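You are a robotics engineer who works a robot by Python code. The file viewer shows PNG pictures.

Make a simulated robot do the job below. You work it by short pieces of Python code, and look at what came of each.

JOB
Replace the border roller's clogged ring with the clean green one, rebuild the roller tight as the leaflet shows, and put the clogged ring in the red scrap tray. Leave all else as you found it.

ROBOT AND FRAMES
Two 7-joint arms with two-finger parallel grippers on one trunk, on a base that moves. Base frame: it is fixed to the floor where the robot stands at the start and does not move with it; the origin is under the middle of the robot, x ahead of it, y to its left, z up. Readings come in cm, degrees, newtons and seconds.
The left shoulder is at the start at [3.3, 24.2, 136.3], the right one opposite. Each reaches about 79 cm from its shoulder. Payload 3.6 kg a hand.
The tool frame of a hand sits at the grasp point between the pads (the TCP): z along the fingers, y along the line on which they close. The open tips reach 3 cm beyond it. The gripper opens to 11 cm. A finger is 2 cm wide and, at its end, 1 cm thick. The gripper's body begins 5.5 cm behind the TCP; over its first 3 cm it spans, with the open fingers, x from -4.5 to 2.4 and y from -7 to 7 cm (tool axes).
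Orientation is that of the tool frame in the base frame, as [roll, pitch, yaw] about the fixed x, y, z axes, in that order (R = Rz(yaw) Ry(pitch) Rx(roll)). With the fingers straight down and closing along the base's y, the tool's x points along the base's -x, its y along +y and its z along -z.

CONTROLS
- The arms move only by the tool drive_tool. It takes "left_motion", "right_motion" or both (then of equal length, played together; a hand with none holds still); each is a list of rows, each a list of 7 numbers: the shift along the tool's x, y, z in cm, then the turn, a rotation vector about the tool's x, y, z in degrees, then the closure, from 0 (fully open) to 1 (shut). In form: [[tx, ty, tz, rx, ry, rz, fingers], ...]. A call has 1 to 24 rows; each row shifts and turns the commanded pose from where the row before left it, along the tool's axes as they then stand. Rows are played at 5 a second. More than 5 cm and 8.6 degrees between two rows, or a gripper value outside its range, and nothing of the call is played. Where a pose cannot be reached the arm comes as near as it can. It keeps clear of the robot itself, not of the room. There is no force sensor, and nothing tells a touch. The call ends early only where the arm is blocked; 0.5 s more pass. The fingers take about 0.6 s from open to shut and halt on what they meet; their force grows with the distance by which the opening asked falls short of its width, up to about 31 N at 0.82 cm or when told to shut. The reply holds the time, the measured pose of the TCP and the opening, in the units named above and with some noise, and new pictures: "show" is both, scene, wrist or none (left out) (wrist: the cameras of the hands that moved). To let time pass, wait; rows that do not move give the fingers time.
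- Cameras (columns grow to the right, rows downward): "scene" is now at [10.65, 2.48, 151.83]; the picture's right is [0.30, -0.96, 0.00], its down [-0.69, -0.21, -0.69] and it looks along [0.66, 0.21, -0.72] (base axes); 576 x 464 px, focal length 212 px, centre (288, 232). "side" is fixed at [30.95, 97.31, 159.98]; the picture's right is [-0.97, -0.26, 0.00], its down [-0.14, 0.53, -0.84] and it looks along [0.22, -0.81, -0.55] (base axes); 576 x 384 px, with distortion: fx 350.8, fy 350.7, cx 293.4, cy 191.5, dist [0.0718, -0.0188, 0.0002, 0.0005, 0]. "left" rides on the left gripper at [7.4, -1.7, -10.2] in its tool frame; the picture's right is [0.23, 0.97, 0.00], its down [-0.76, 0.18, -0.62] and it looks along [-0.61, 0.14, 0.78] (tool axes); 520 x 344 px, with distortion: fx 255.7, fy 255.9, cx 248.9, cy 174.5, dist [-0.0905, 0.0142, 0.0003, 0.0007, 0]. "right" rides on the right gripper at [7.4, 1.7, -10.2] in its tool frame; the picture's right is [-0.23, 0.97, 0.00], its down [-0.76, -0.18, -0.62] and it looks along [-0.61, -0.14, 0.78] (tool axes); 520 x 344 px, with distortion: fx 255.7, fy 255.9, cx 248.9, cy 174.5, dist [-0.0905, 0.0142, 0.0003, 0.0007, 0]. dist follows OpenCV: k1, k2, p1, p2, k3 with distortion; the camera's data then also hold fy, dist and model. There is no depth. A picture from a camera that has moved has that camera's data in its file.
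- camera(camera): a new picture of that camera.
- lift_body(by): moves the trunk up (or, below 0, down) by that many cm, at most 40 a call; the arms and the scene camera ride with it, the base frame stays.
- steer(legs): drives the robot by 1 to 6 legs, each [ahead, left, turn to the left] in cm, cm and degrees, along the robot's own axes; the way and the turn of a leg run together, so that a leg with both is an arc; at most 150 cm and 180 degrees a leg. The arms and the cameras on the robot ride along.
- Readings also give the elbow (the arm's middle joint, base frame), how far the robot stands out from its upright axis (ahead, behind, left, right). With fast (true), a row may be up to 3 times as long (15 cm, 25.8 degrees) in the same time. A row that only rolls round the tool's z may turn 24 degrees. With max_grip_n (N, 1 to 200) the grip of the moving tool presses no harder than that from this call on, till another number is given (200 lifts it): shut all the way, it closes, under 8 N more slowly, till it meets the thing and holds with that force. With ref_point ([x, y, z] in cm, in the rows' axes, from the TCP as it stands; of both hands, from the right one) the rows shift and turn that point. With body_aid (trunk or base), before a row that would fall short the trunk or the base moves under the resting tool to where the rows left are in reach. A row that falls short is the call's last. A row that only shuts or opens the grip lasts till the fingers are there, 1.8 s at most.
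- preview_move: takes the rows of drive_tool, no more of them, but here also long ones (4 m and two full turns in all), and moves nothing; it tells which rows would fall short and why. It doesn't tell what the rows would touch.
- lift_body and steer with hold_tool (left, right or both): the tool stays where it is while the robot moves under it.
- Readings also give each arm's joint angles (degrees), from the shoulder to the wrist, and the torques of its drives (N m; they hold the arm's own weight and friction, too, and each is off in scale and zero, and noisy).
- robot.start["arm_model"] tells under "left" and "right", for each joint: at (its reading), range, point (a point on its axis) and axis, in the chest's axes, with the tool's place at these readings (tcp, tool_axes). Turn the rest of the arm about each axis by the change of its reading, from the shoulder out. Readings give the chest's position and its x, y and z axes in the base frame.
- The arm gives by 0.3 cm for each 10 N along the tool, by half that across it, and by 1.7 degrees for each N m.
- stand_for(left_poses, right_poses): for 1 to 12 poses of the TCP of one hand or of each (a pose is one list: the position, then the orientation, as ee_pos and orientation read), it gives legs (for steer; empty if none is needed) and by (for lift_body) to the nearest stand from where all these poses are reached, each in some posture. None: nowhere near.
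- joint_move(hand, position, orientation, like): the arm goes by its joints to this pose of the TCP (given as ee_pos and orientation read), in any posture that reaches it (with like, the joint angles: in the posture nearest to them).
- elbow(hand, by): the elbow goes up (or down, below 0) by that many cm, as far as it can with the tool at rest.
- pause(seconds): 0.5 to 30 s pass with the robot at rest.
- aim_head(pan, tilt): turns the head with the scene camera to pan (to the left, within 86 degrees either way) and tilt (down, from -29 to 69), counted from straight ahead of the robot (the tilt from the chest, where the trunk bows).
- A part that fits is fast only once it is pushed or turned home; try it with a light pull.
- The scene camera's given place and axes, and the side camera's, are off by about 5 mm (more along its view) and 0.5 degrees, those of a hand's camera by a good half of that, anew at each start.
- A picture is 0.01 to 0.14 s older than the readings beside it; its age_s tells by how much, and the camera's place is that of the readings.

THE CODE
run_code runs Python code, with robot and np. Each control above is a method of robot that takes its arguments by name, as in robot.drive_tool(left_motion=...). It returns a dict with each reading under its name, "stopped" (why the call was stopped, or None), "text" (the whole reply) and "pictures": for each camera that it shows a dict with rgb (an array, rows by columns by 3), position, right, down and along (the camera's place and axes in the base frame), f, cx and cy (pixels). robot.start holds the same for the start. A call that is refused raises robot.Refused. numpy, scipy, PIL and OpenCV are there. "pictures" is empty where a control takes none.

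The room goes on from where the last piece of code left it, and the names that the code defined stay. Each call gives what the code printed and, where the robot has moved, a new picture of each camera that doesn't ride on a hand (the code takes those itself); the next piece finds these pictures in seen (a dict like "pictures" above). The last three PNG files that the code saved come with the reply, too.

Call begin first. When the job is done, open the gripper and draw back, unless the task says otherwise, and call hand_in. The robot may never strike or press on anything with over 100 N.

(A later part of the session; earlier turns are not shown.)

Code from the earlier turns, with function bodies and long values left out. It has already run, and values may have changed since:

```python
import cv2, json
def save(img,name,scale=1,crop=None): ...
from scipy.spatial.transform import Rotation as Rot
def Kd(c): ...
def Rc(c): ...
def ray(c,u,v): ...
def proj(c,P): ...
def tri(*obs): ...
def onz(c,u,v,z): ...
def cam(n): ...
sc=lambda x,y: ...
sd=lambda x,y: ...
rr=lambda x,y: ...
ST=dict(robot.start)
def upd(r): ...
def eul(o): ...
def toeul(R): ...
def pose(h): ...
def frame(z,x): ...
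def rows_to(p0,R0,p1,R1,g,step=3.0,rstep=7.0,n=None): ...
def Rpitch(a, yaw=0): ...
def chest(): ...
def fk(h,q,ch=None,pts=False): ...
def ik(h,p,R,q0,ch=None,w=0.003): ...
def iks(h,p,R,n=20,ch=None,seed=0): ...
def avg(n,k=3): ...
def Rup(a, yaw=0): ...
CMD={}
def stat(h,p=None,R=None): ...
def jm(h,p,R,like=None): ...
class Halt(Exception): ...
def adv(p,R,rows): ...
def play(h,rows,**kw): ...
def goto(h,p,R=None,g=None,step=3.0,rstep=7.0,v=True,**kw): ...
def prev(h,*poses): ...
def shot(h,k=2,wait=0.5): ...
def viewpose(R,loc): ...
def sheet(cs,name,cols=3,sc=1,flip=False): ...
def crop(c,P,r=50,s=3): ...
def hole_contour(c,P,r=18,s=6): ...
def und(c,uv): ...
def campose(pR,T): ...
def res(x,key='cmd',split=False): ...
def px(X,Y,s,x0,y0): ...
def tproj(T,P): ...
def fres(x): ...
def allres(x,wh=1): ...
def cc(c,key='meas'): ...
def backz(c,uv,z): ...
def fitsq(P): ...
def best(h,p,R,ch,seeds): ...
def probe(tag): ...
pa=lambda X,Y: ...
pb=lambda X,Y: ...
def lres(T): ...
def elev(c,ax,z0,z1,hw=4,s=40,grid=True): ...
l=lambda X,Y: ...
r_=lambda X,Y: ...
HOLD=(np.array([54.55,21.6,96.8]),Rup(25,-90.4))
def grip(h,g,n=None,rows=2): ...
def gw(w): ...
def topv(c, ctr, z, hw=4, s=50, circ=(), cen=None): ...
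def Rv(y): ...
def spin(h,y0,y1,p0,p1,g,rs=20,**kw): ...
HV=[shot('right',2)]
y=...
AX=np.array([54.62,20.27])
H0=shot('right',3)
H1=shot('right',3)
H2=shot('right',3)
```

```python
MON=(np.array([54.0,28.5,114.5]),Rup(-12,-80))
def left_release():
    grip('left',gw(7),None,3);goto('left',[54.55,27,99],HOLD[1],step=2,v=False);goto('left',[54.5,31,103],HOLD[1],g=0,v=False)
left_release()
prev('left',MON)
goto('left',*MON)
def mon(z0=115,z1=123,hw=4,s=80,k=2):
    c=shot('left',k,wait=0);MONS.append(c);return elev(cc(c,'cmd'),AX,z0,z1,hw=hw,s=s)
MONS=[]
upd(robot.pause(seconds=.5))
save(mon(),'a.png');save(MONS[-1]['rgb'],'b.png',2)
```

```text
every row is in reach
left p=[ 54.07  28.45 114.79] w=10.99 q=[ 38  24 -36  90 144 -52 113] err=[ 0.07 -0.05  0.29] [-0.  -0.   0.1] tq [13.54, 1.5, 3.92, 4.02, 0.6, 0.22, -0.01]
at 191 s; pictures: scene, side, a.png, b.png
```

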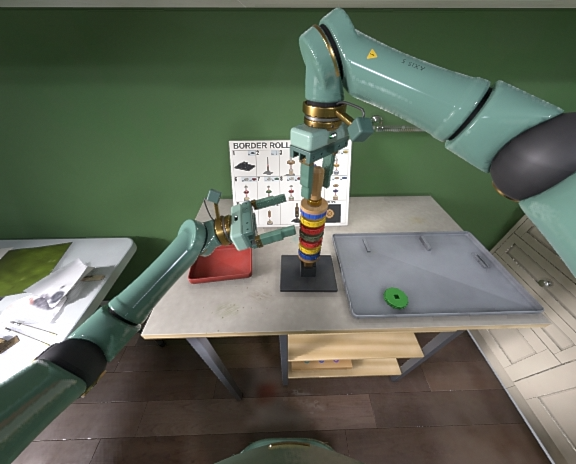

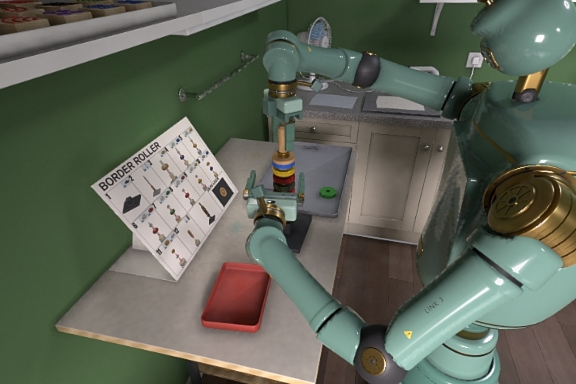

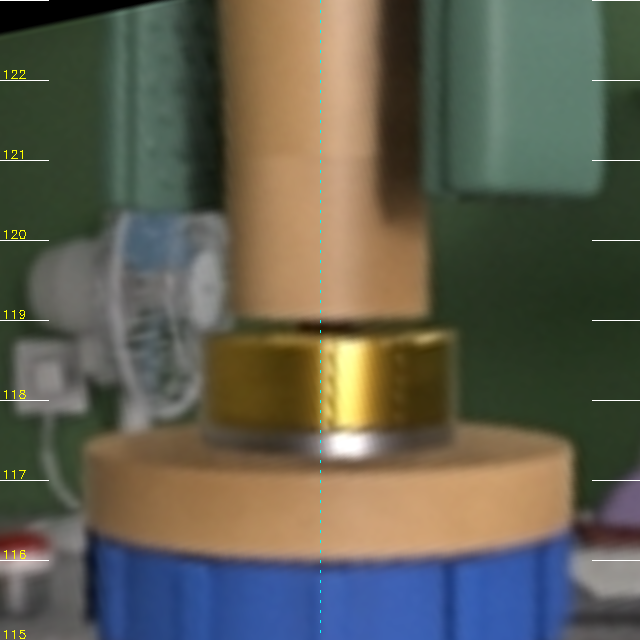

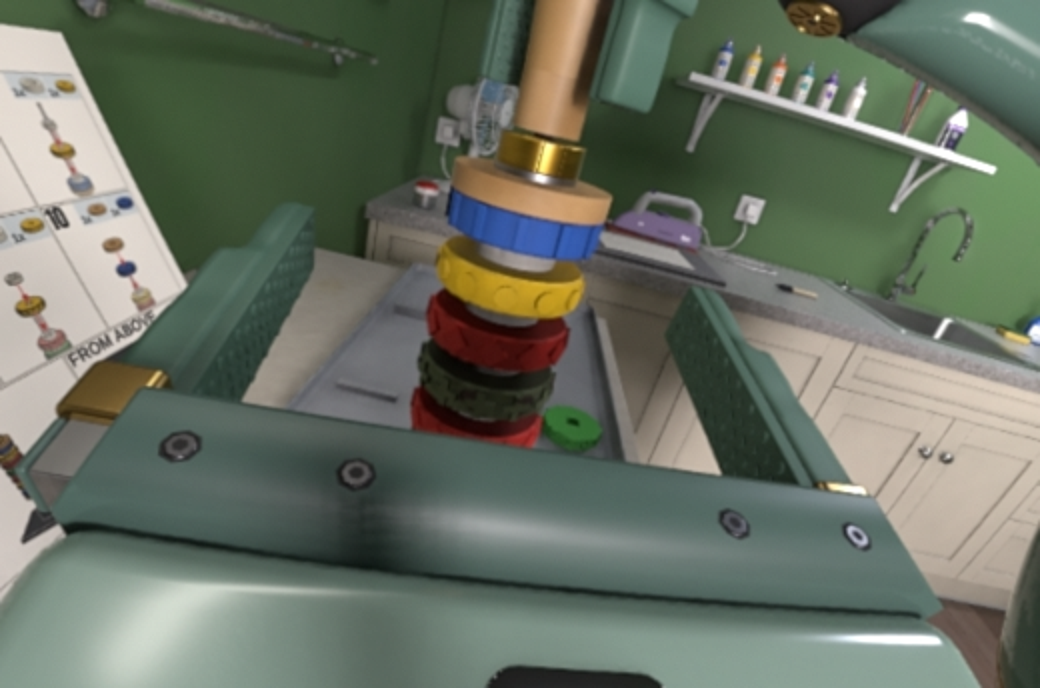

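```python
spin('right',-135,10,[0,0,0],[0,0,0],gw(5));goto('right',[*AX,123.5],Rv(10))
ims=[mon()]
print(grip('right',1,8,3));stat('right');ims.append(mon())
for dz in(.15,.15,.2):
    goto('right',CMD['right'][0]+[0,0,dz]);ims.append(mon())
sheet(ims,'a.png',cols=3,sc=.75)
```

```text
right p=[ 54.47  20.28 123.45] w=4.99 q=[ 113   13  -94   71 -113  119    8] err=[-0.15  0.01 -0.05] [-0.1 -0.1 -0. ] tq [15.08, 1.4, 6.63, -0.81, 0.09, 0.03, 0.02]
2.6
right p=[ 54.55  20.25 123.51] w=2.6 q=[ 113   13  -94   70 -113  119    8] err=[-0.07 -0.02  0.01] [-0.1  0.2 -0.1] tq [15.22, -0.27, 5.75, -1.8, 0.1, 0.1, -0.07]
right p=[ 54.7   20.2  123.54] w=2.6 q=[ 113   13  -94   70 -113  119    8] err=[ 0.08 -0.07 -0.11] [-0.1  0.2 -0.1] tq [17.35, 1.54, 7.69, -1.29, -0.02, -0.15, 0.0]
right p=[ 54.58  20.19 123.52] w=2.6 q=[ 113   13  -94   70 -113  119    8] err=[-0.04 -0.08 -0.28] [-0.1  0.2 -0.1] tq [19.11, 1.87, 8.16, -1.97, 0.06, -0.09, -0.02]
right p=[ 54.68  20.13 123.77] w=2.6 q=[ 113   13  -94   70 -113  119    7] err=[ 0.06 -0.14 -0.23] [-0.1  0.2 -0.1] tq [18.84, 0.79, 7.88, -1.78, 0.14, 0.02, -0.16]
at 198 s; pictures: scene, side, a.png
```

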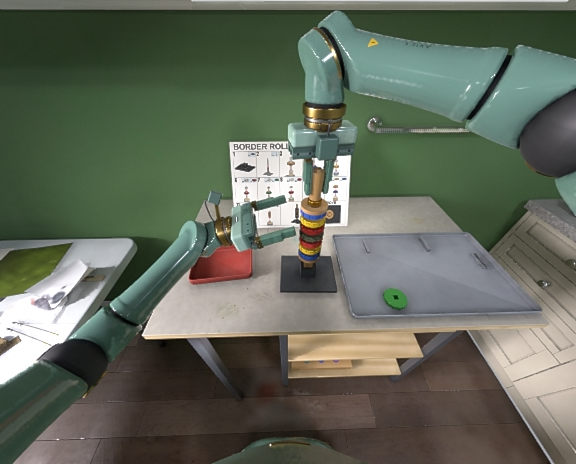

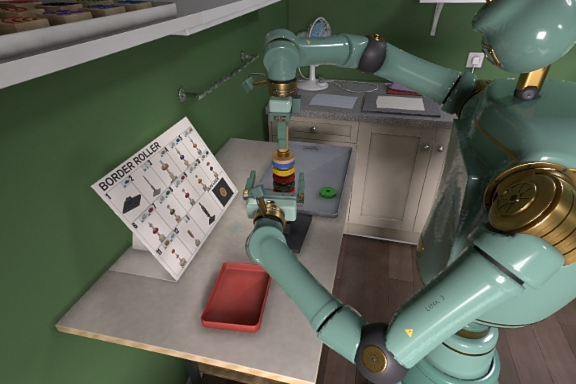

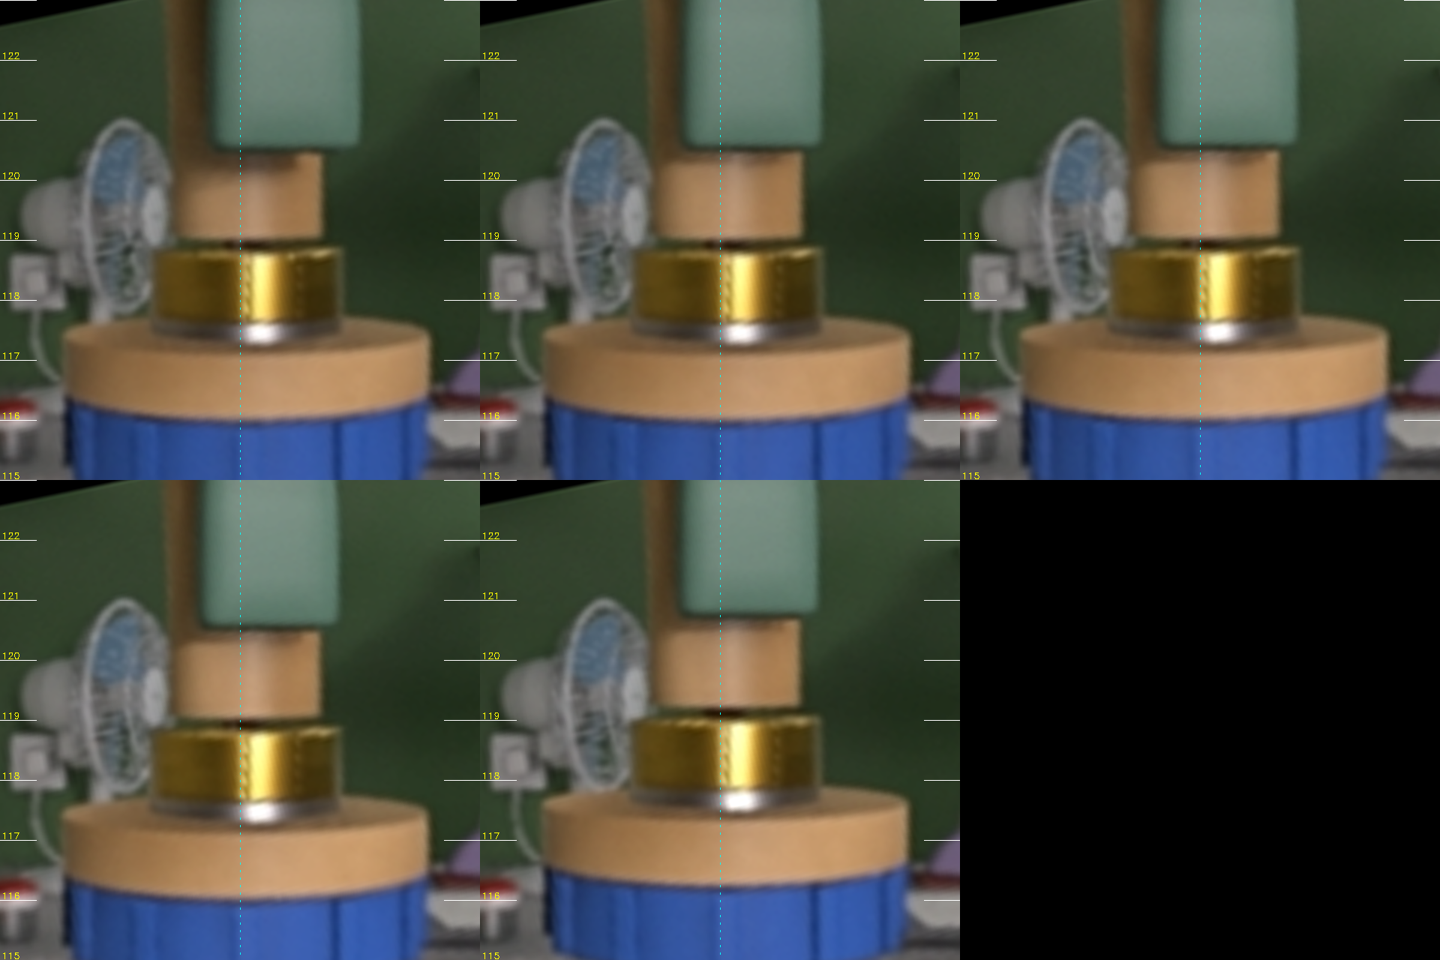

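```python
goto('right',[*AX,123.5],step=.3);grip('right',gw(5),None,3)
Rl=Rup(-5,-80)
pl=np.r_[AX,116.55]-Rl[:,2]*1.2
prev('left',(pl,Rl))
goto('left',pl-Rl[:,2]*5,Rl,g=gw(9))
goto('left',pl,Rl,step=1.5)
upd(robot.pause(seconds=.5))
save(mon(113,123),'a.png');save(MONS[-1]['rgb'],'b.png',2)
c=shot('right');save(c['rgb'],'c.png',2)
```

```text
right p=[ 54.61  20.16 123.63] w=2.6 q=[ 113   13  -94   70 -113  119    8] err=[-0.01 -0.11  0.13] [-0.1  0.1 -0.1] tq [17.48, 0.4, 6.83, -1.92, 0.1, 0.02, -0.02]
every row is in reach
left p=[ 53.67  26.48 115.9 ] w=8.98 q=[ 45  27 -43  94 135 -46 122] err=[ 0.12  0.13 -0.11] [-0.   0.3  0.1] tq [14.89, 2.2, 4.39, 4.14, 0.5, 0.33, 0.03]
left p=[ 54.42  21.42 116.57] w=8.98 q=[ 48  20 -47  90 130 -41 123] err=[ 0.01 -0.03  0.12] [-0.1  0.3  0.2] tq [15.79, 1.13, 4.05, 4.35, 0.31, 0.41, 0.09]
at 202 s; pictures: scene, side, a.png, b.png, c.png
```

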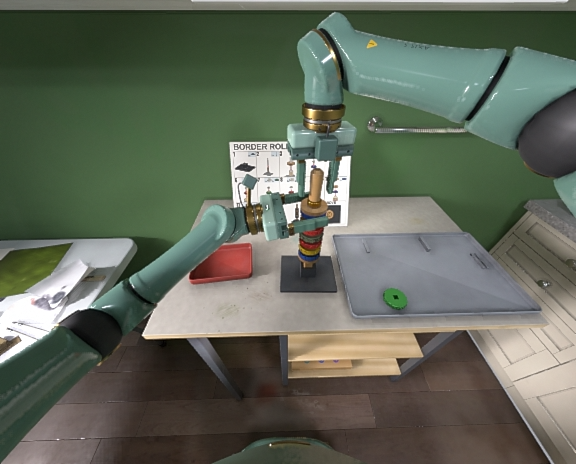

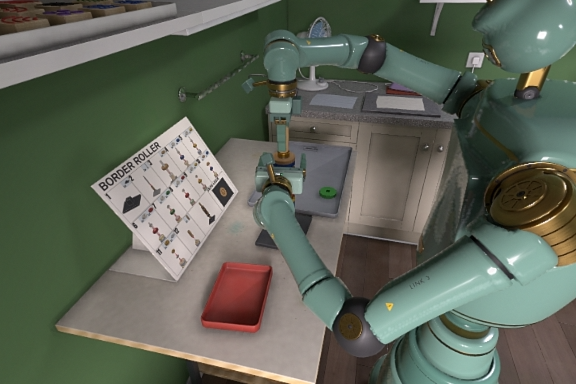

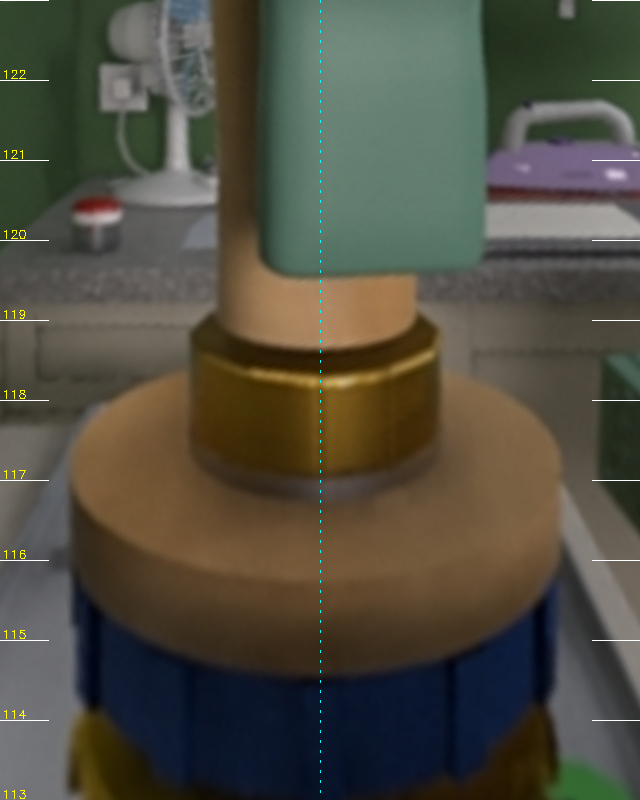

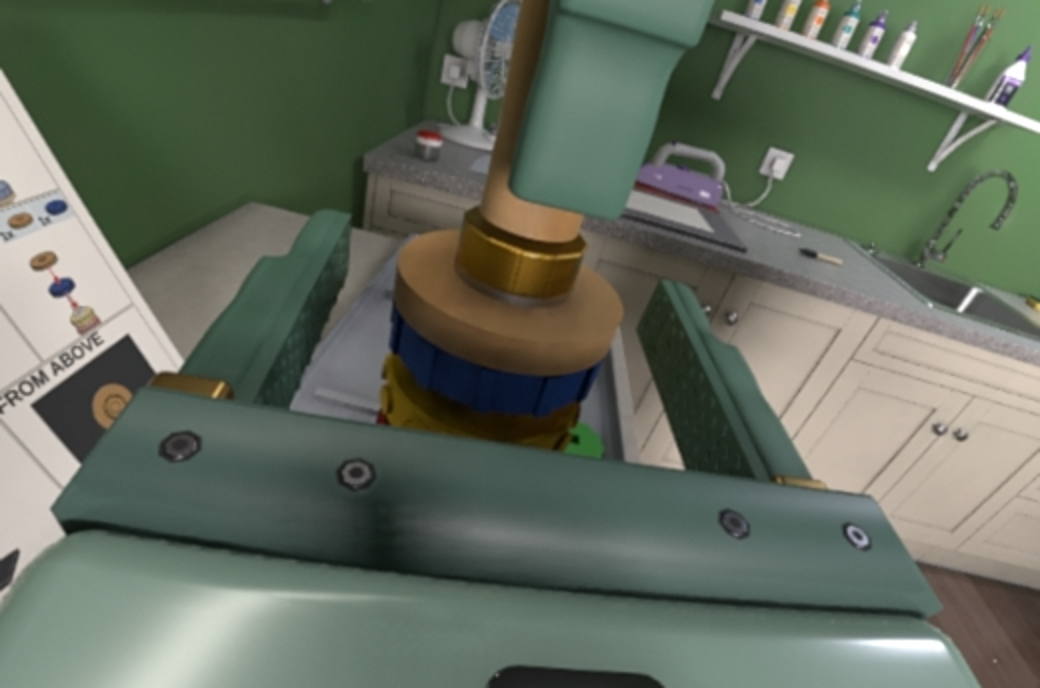

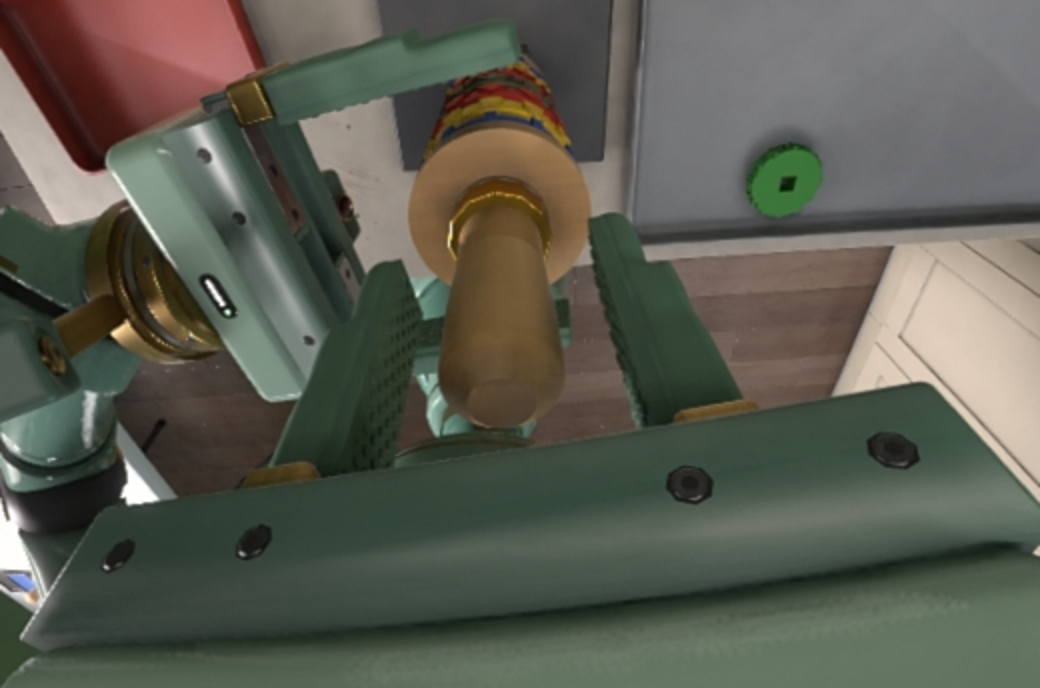

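```python
def jac(h):
    q=np.array(ST[h+'_joint angles'],float);p,R=fk(h,q);J=np.zeros((6,7))
    for i in range(7):
        d=q.copy();d[i]+=.5;p2,R2=fk(h,d);J[:3,i]=(p2-p)/100/np.radians(.5);J[3:,i]=Rot.from_matrix(R2@R.T).as_rotvec()/np.radians(.5)
    return J
TQ0={}
def tq(h): return np.array(ST[h+'_joint torques'],float)
def zero(h,n=3):
    t=[]
    for i in range(n): upd(robot.pause(seconds=.5));t.append(tq(h))
    TQ0[h]=np.mean(t,0)
SG=np.array([.5,.6,.4,.5,.15,.15,.06])
def force(h):
    # force the hand exerts (N, base axes)
    J=jac(h);A=J[:3].T/SG[:,None];return np.linalg.lstsq(A,(tq(h)-TQ0[h])/SG,rcond=None)[0].round(1)
print(grip('left',1,7,3),grip('left',1,200,2));zero('right');zero('left')
print(grip('right',1,7,3),grip('right',1,200,2));print(force('right'),force('left'))
ims=[mon(115,123)]
for k in range(5):
    goto('right',CMD['right'][0]+[0,0,.15],v=False);print(k,CMD['right'][0][2].round(2),ST['right_ee_pos'],force('right'),force('left'),ST['left_ee_pos']);ims.append(mon(115,123))
sheet(ims,'a.png',cols=3,sc=.75)
```

```text
5.91 5.86
2.57 2.56
[-0.1  0.9  0.6] [ 0.   0.5 -0.3]
0 123.65 [54.71, 20.21, 123.75] [0.9 0.3 3.4] [-0.3 -1.  -0.6] [54.47, 21.43, 116.58]
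1 123.8 [54.7, 20.2, 123.75] [ 0.3 -0.3  6.7] [-0.9  0.2 -0.5] [54.46, 21.42, 116.58]
2 123.95 [54.64, 20.19, 123.78] [1.3 0.9 9.3] [-0.5  0.3 -4.8] [54.4, 21.52, 116.75]
3 124.1 [54.56, 20.26, 124.35] [ 0.4  0.5 -0.1] [-0.6  1.1 -2.1] [54.48, 21.46, 116.49]
4 124.25 [54.69, 20.37, 124.28] [-0.   0.1  1.2] [-0.3 -0.3 -2.6] [54.47, 21.5, 116.5]
at 214 s; pictures: scene, side, a.png
```

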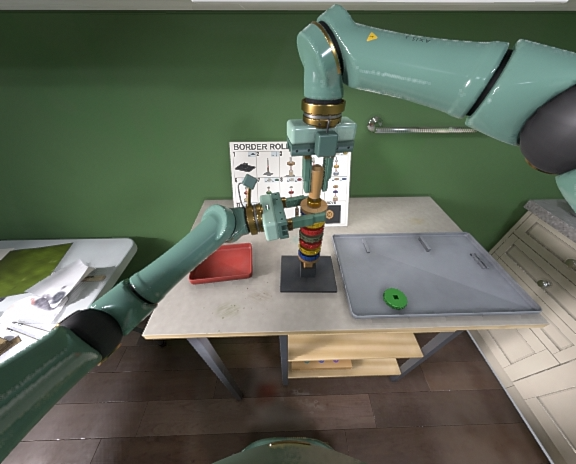

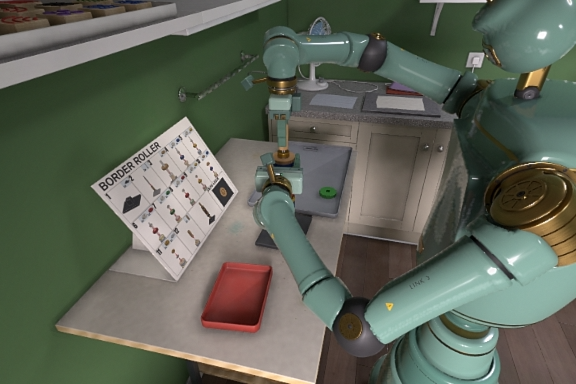

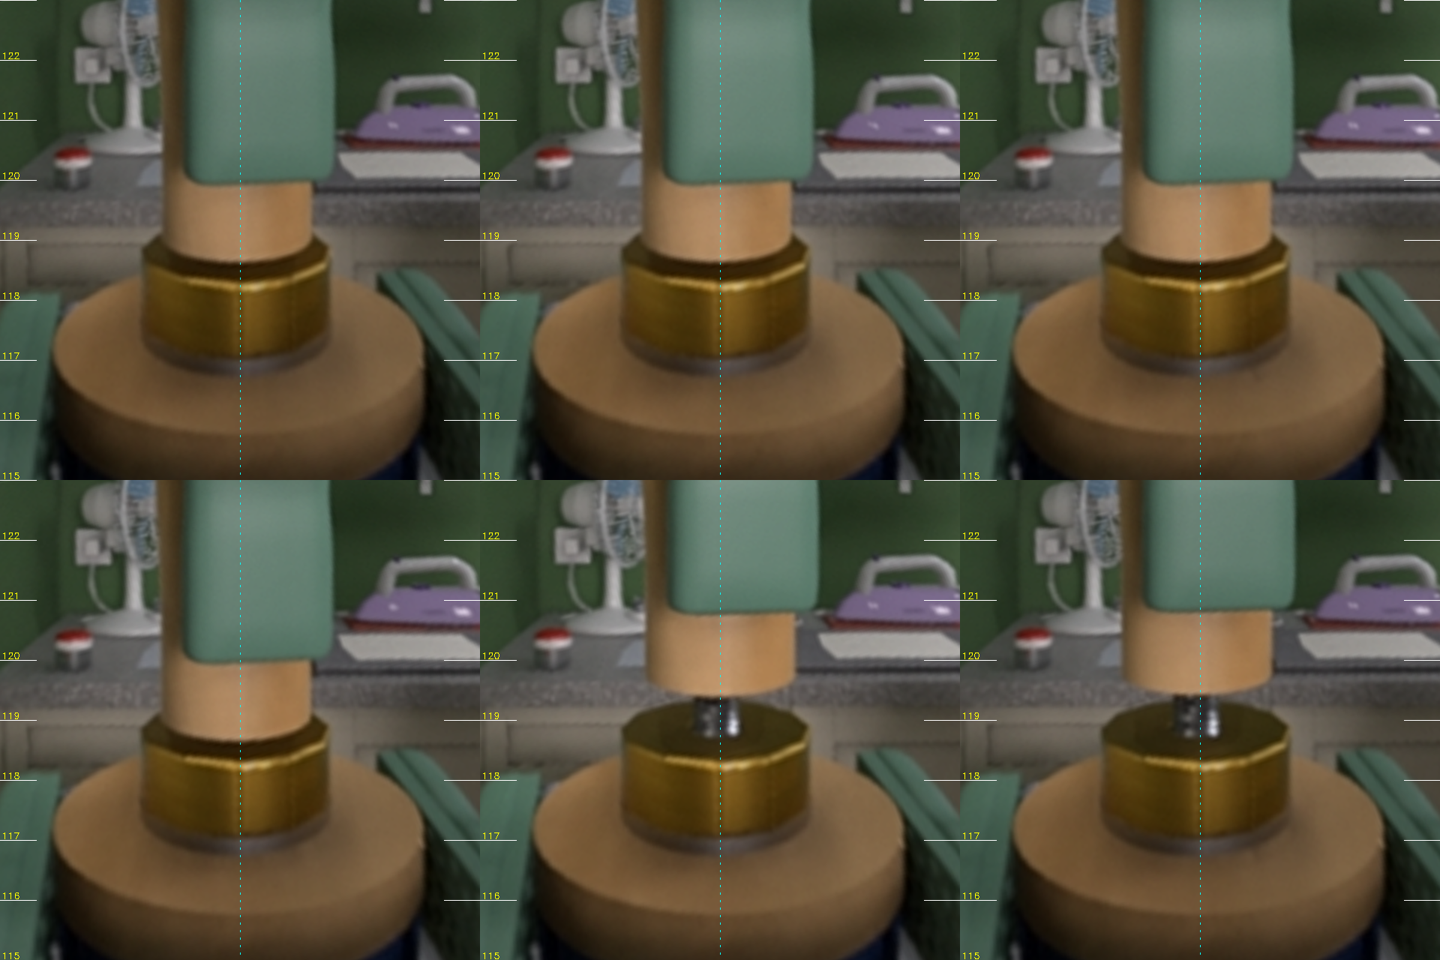

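```python
REF={}
ims=[]
for z in(124.8,125.4,126,126.6,127.4):
    goto('right',[*AX,z],v=False);print(z,force('right'));ims.append(mon(116,124));REF['handle',z]=(shot('right'),MONS[-1])
sheet(ims,'a.png',cols=3,sc=.75);save(REF['handle',127.4][0]['rgb'],'b.png',2)
```

```text
124.8 [-0.4  0.6  1. ]
125.4 [ 0.5  0.5 -0.3]
126 [ 0.1 -0.2  0.7]
126.6 [-0.1 -1.1 -0.3]
127.4 [ 0.2 -0.7  0.6]
at 220 s; pictures: scene, side, a.png, b.png
```

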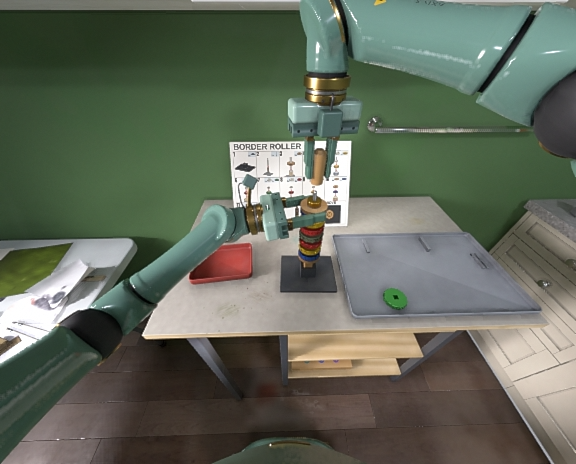

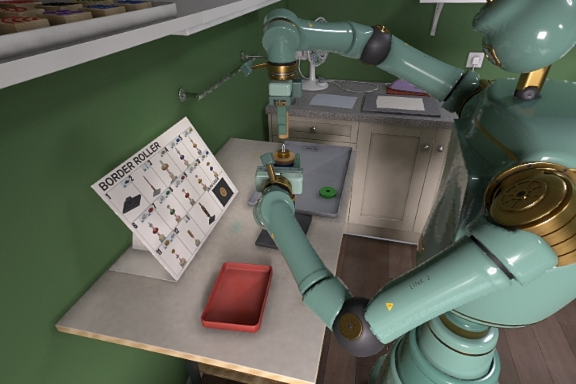

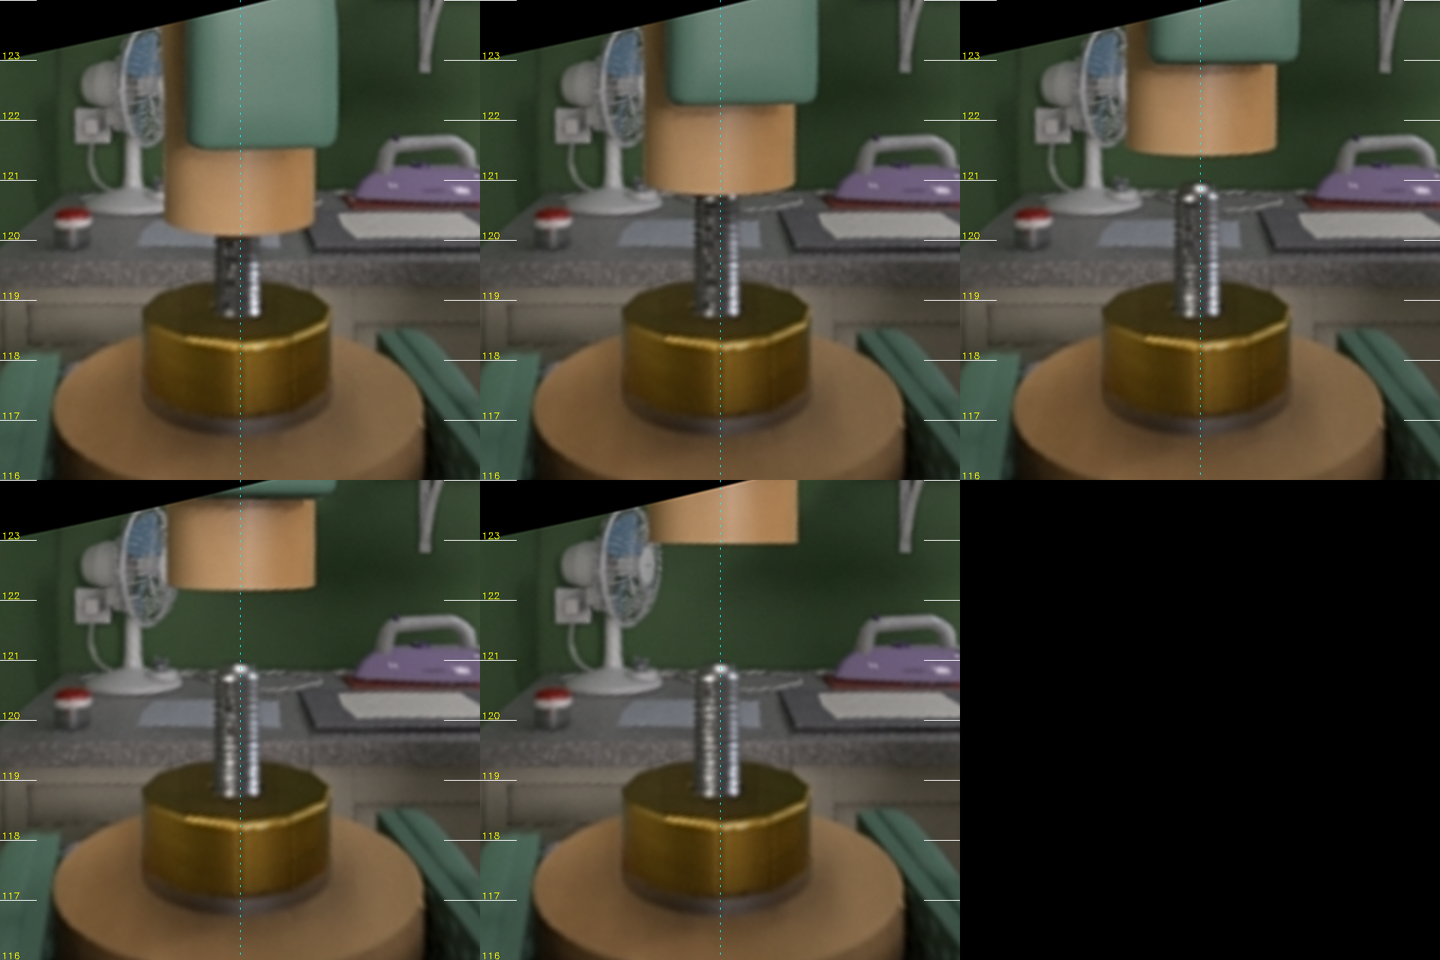

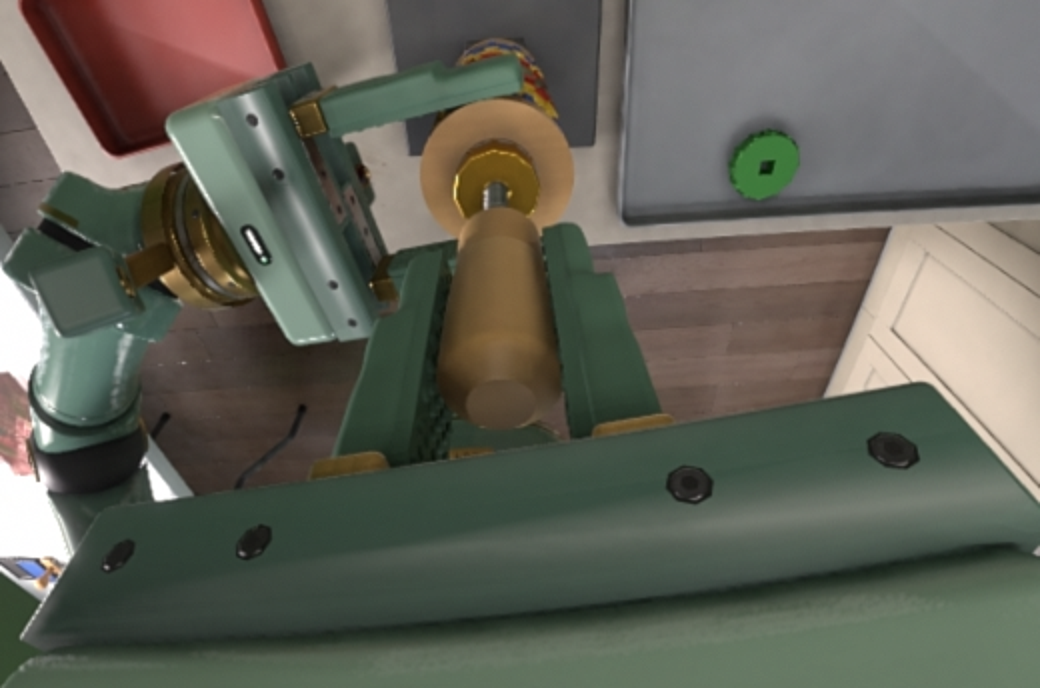

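```python
def touch(h,zmin,step=.08,thr=2.5,v=True):
    zero(h,2);log=[]
    while CMD[h][0][2]>zmin+1e-6:
        goto(h,CMD[h][0]-[0,0,min(step,CMD[h][0][2]-zmin)],v=False);f=force(h);log.append((round(float(CMD[h][0][2]),2),f.tolist()))
        if f[2]<-thr: break
    if v: print(log)
    return f[2]<-thr
goto('right',[54.6,10,128],v=False)
goto('right',[61,4,115],Rv(0),v=False)
goto('right',[61.5,4,99],Rv(0))
goto('right',[61.5,4,97.3],step=.6)
print(touch('right',96.2));stat('right')
c=shot('right');save(c['rgb'],'a.png',2)
```

```text
right p=[61.56  3.97 98.86] w=2.57 q=[  87   26  -99   59 -117   91    7] err=[ 0.06 -0.03 -0.14] [ 0.   0.1 -0.1] tq [17.42, 0.48, 5.87, 0.07, -0.02, -0.08, 0.03]
right p=[61.41  4.1  97.26] w=2.57 q=[  85   25  -99   58 -117   90    7] err=[-0.09  0.1  -0.04] [ 0.   0.1 -0.1] tq [16.9, 0.82, 5.7, 0.83, -0.01, -0.08, -0.01]
[(97.22, [0.5, -0.3, -0.4]), (97.14, [-0.0, 0.4, -0.6]), (97.06, [0.1, -0.2, -0.7]), (96.98, [0.8, 1.0, -1.2]), (96.9, [-0.0, 0.0, 0.1]), (96.82, [0.1, 0.2, -1.2]), (96.74, [-0.2, -0.2, -0.3]), (96.66, [1.0, 0.2, -2.1]), (96.58, [0.2, 0.4, -4.8])]
True
right p=[61.34  3.87 96.76] w=2.57 q=[  85   25  -99   58 -117   89    8] err=[-0.16 -0.13  0.18] [-0.   0.  -0.1] tq [14.9, 0.19, 4.33, 0.93, 0.1, -0.07, 0.01]
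at 231 s; pictures: scene, side, a.png
```

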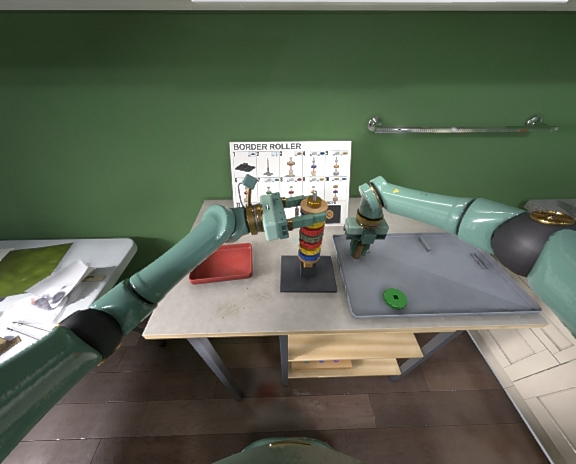

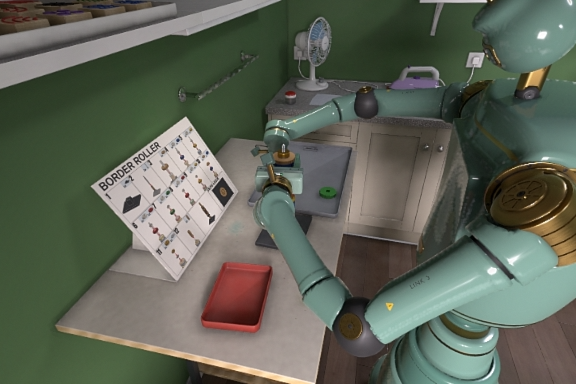

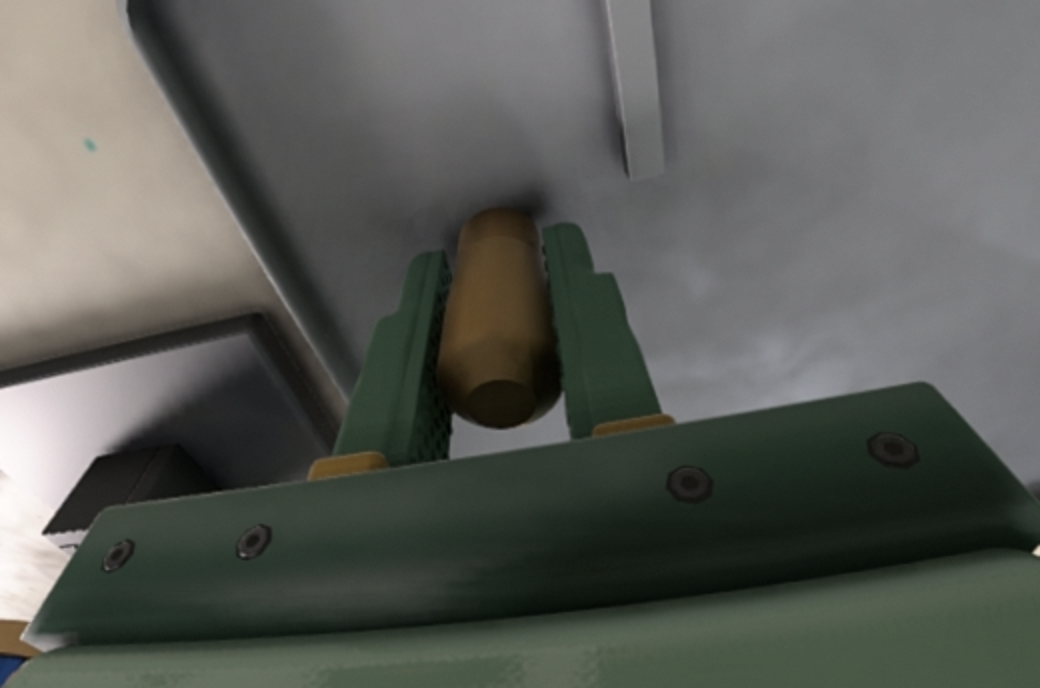

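```python
goto('right',[61.5,4,96.68],v=False)
def release(h,w0,w1):
    play(h,[[0,0,0,0,0,0,gw(w)] for w in (w0-.2,w0+.3,w0+.8,w1,w1)])
release('right',2.6,5)
PARK={'handle':(np.array([61.5,4,96.72]),Rv(0))}
REF['handle_park']=shot('right')
goto('right',[61.5,4,104],step=1.5,v=False);c1=shot('right')
grip('left',gw(8),None,3)
Rl=Rup(-5,-80);HOLD2=(np.r_[AX,113.65]-Rl[:,2]*1.2,Rl)
goto('left',*HOLD2,step=1)
goto('right',[58,6,126],Rv(0),v=False);goto('right',[*AX,127],Rv(10),g=gw(5.5))
goto('right',[*AX,123],Rv(10),step=1.5)
c=shot('right');REF['nut0']=c
sheet([c1,c],'a.png',cols=2,sc=1.5);sheet([mon(),cv2.resize(topv(cc(c,'cmd'),AX,117.55,circ=(3,)),(640,640))],'b.png',cols=2)
```

```text
left p=[ 54.53  21.37 113.4 ] w=7.95 q=[ 44  19 -46  87 132 -44 118] err=[ 0.12 -0.08 -0.15] [-0.1  0.2  0.1] tq [14.94, 0.28, 3.76, 4.88, 0.34, 0.42, 0.1]
right p=[ 54.6   19.99 127.19] w=5.45 q=[ 118   11  -96   66 -110  122    3] err=[-0.02 -0.28  0.19] [-0.3  0.2 -0.3] tq [15.0, 0.9, 6.2, -1.54, 0.23, -0.09, 0.06]
right p=[ 54.53  20.12 123.13] w=5.45 q=[ 113   13  -95   71 -112  118    9] err=[-0.09 -0.15  0.13] [-0.3  0.2 -0.3] tq [16.25, 1.11, 6.21, -1.48, 0.15, -0.01, 0.01]
at 242 s; pictures: scene, side, a.png, b.png
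```

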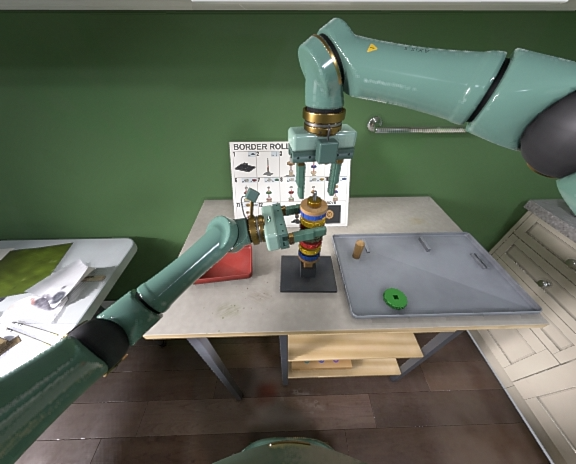

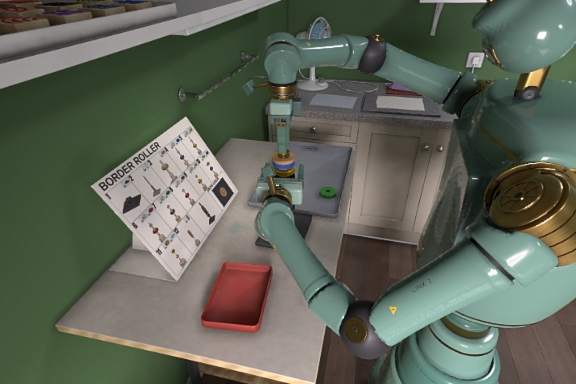

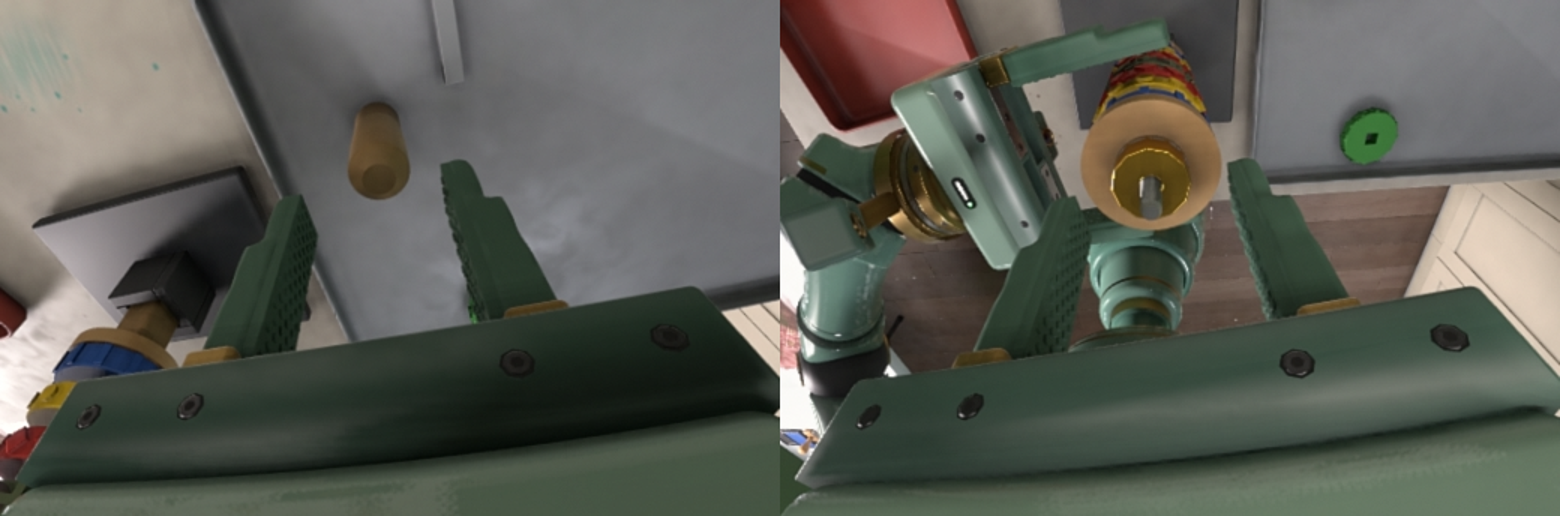

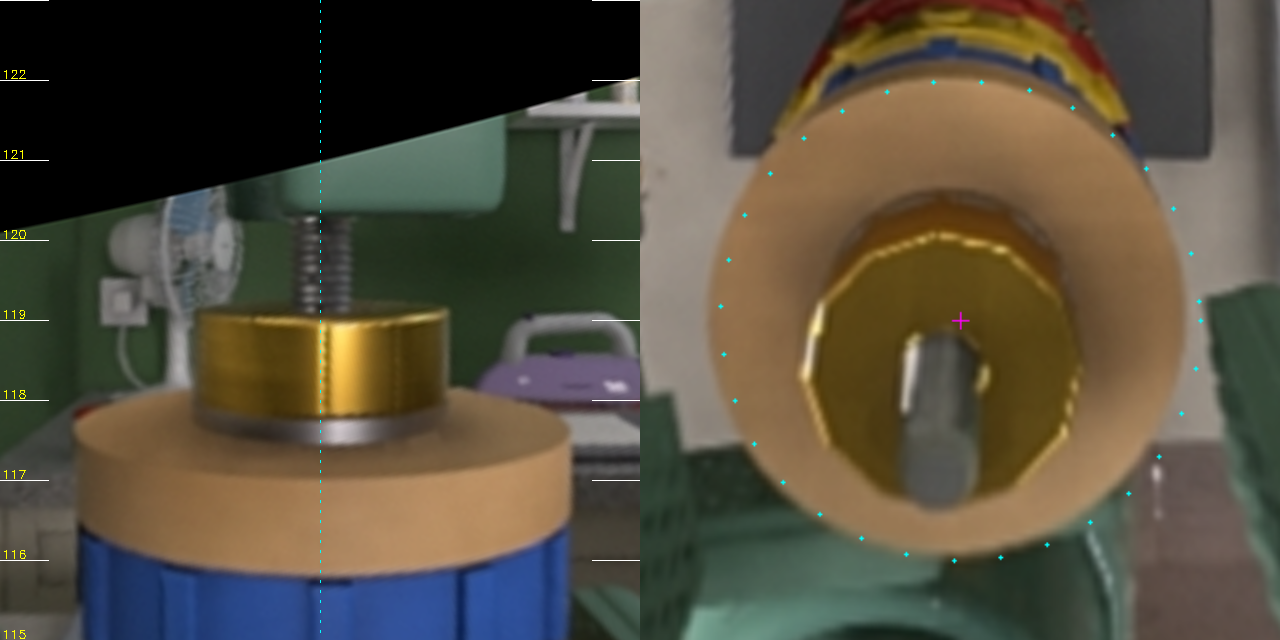

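```python
from scipy.ndimage import map_coordinates,gaussian_filter
from scipy.optimize import minimize
def fitcirc(c,ctr,z,r,search=.5,rtol=.06,amin=None,amax=None,clip=25,col=None):
    # angles measured from the direction pointing away from the camera
    s=30;hw=r+search+.4;im=topv(c,ctr,z,hw,s).astype(np.float32)
    if col is not None: im=(im@np.array(col,np.float32))[...,None]
    gy=np.stack([gaussian_filter(im[...,k],1.0,order=(1,0)) for k in range(im.shape[2])],-1)
    gx=np.stack([gaussian_filter(im[...,k],1.0,order=(0,1)) for k in range(im.shape[2])],-1)
    d=np.array(ctr[:2])-np.array(c['position'])[:2];a0=np.arctan2(d[1],d[0])
    t=np.radians(np.arange(-180,180,3.));
    if amax is not None: t=t[(abs(t)<=np.radians(amax))&(abs(t)>=np.radians(amin or 0))]
    ux,uy=np.cos(t+a0),np.sin(t+a0)
    def score(x):
        X=(hw-(x[1]+x[2]*uy))*s;Y=(hw-(x[0]+x[2]*ux))*s
        g=np.stack([map_coordinates(gx[...,k],[Y,X],order=1)*uy+map_coordinates(gy[...,k],[Y,X],order=1)*ux for k in range(im.shape[2])],-1)
        g=np.linalg.norm(g,axis=1);return -np.mean(np.sqrt(np.minimum(g,clip)))+((x[2]-r)/rtol)**2*.02
    g=np.arange(-search,search+.01,.06)
    b=min(((score([a,b,r]),a,b) for a in g for b in g))
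    o=minimize(score,[b[1],b[2],r],method='Nelder-Mead',options=dict(initial_simplex=np.array([b[1],b[2],r])+np.vstack([np.zeros(3),np.eye(3)*.03]),xatol=.002,fatol=1e-4))
    return np.array(ctr[:2])+o.x[:2],o.x[2],-o.fun
for c in HV+[REF['nut0']]:
    print([np.round(v,3) for v in fitcirc(cc(c,'cmd'),AX,117.6,2.98,amax=115)],(c['meas'][0]-c['cmd'][0]).round(2))
print(grip('left',1,7,3),grip('left',1,200,2))
spin('right',10,-135,[0,0,0],[0,0,0],gw(5.5));goto('right',[*AX,121.6],Rv(-135))
c=shot('right');print(fitcirc(cc(c,'cmd'),AX,117.6,2.98,amax=115))
sheet([mon(),cv2.resize(topv(cc(c,'cmd'),AX,117.6,circ=(3,)),(640,640))],'b.png',cols=2)
```

```text
[array([54.684, 20.4  ]), np.float64(3.003), np.float64(2.87)] [-0.06 -0.14  0.04]
[array([54.649, 20.334]), np.float64(3.003), np.float64(2.95)] [0.04 0.01 0.01]
[array([54.593, 20.286]), np.float64(2.997), np.float64(2.951)] [0.05 0.01 0.07]
[array([54.561, 20.262]), np.float64(3.022), np.float64(2.208)] [ 0.06 -0.06 -0.13]
[array([54.619, 20.242]), np.float64(3.01), np.float64(2.748)] [ 0.2   0.02 -0.02]
[array([54.706, 20.44 ]), np.float64(2.98), np.float64(3.991)] [-0.09 -0.15  0.17]
5.92 5.88
right p=[ 54.43  20.24 121.59] w=5.45 q=[ 102   13  -79   73 -134  131  148] err=[-0.19 -0.03 -0.01] [ 0.1  0.2 -0.4] tq [16.5, 0.72, 6.46, 0.47, 0.18, -0.01, 0.07]
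(array([54.82376609, 20.27522484]), np.float64(3.0078110057366025), np.float64(4.157614205251299))
at 248 s; pictures: scene, side, b.png
```

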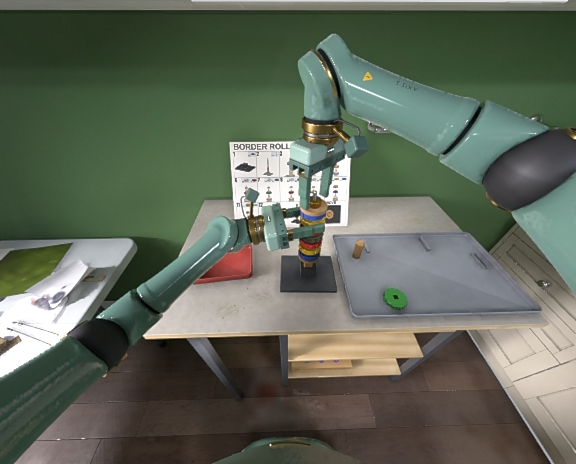

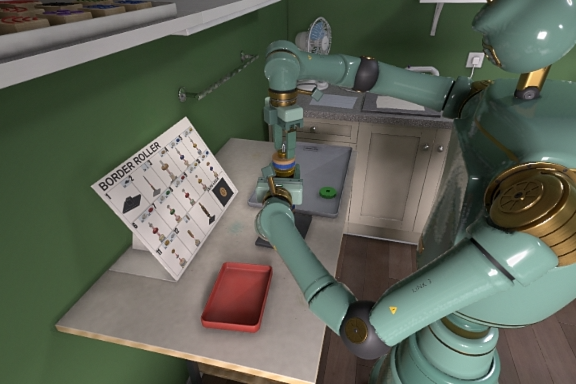

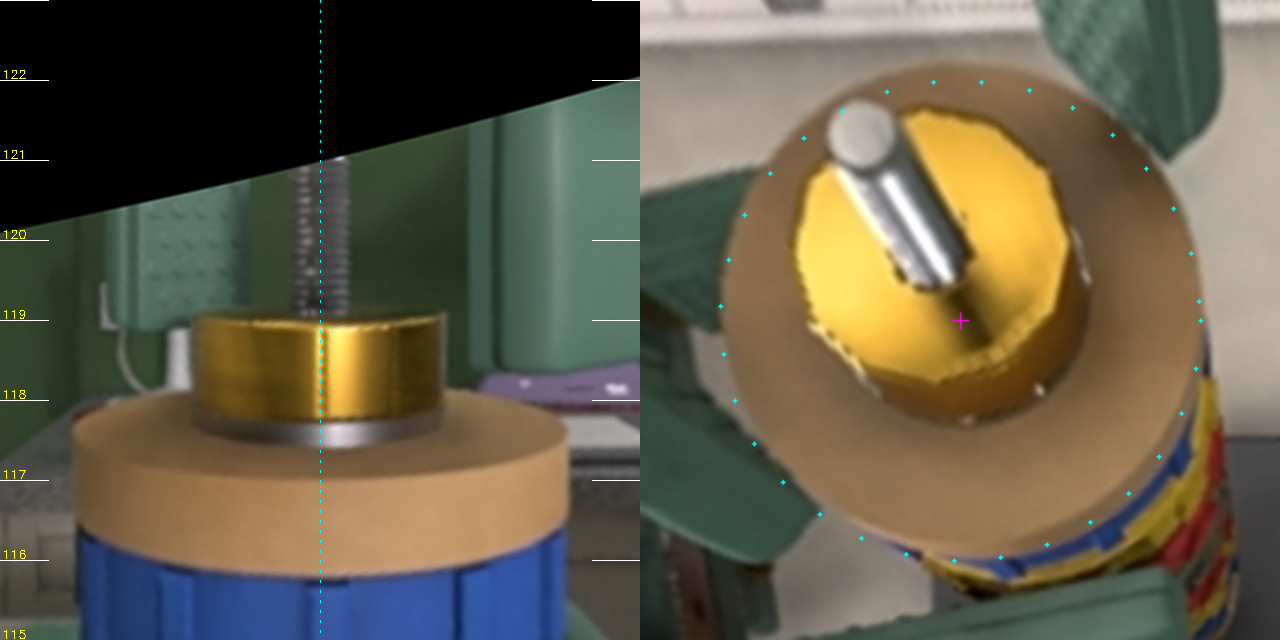

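```python
AX=np.array([54.66,20.29])
goto('right',[*AX,120.95],Rv(-135));c=shot('right');print(fitcirc(cc(c,'cmd'),AX,117.6,3,amax=115))
zero('right');zero('left')
ims=[mon(116,122,s=70)]
print(grip('right',1,7,3),grip('right',1,200,2),force('right'));ims.append(mon(116,122,s=70))
for k in range(10):
    spin('right',0,4,[0,0,0],[0,0,0.002],1)
    e=np.degrees(Rot.from_matrix(pose('right')[1]@CMD['right'][1].T).as_rotvec())[2]
    print(k,'lag',e.round(1),'t7',ST['right_joint torques'][6],'w',ST['right_gripper_width'],force('right'),'L',ST['left_joint torques'][4:])
ims.append(mon(116,122,s=70))
sheet(ims,'a.png',cols=3);c=shot('right');save(topv(cc(c,'cmd'),AX,119,circ=(1.6,),s=80),'b.png')
```

```text
right p=[ 54.56  20.29 120.92] w=5.45 q=[ 101   13  -79   73 -134  131  149] err=[-0.1   0.   -0.03] [ 0.1  0.2 -0.3] tq [15.75, -0.11, 6.33, -0.12, 0.08, -0.07, 0.0]
(array([54.86068481, 20.27687544]), np.float64(3.0065157477957936), np.float64(3.4922228773901276))
3.16 3.14 [-1.3 -0.3  2.4]
0 lag -0.9 t7 -0.25 w 3.14 [-0.8  2.6  1.3] L [0.06, 0.06, 0.05]
1 lag -0.6 t7 -0.25 w 3.09 [-1.1  0.7  1.3] L [0.02, 0.09, 0.11]
2 lag -0.7 t7 -0.21 w 3.09 [-1.5  2.1  1.4] L [0.04, 0.09, 0.09]
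3 lag -0.5 t7 -0.18 w 3.05 [0.8 1.3 2.2] L [0.09, 0.07, 0.06]
4 lag -0.2 t7 -0.12 w 3.02 [-0.8  1.3  0. ] L [0.14, 0.05, 0.1]
5 lag -0.1 t7 0.04 w 2.95 [ 0.3 -0.3 -0.6] L [0.16, 0.02, 0.09]
6 lag -0.5 t7 -0.2 w 2.91 [ 0.5 -0.1 -3.3] L [0.14, -0.05, 0.06]
7 lag -0.5 t7 -0.21 w 2.91 [ 2.3  0.9 -0.2] L [0.16, -0.06, 0.04]
8 lag -0.8 t7 -0.28 w 2.91 [-0.5  0.5 -1. ] L [0.16, 0.04, 0.03]
9 lag -0.7 t7 -0.22 w 2.91 [ 1.4  1.2 -0.5] L [0.16, 0.01, 0.12]
at 262 s; pictures: scene, side, a.png, b.png
```

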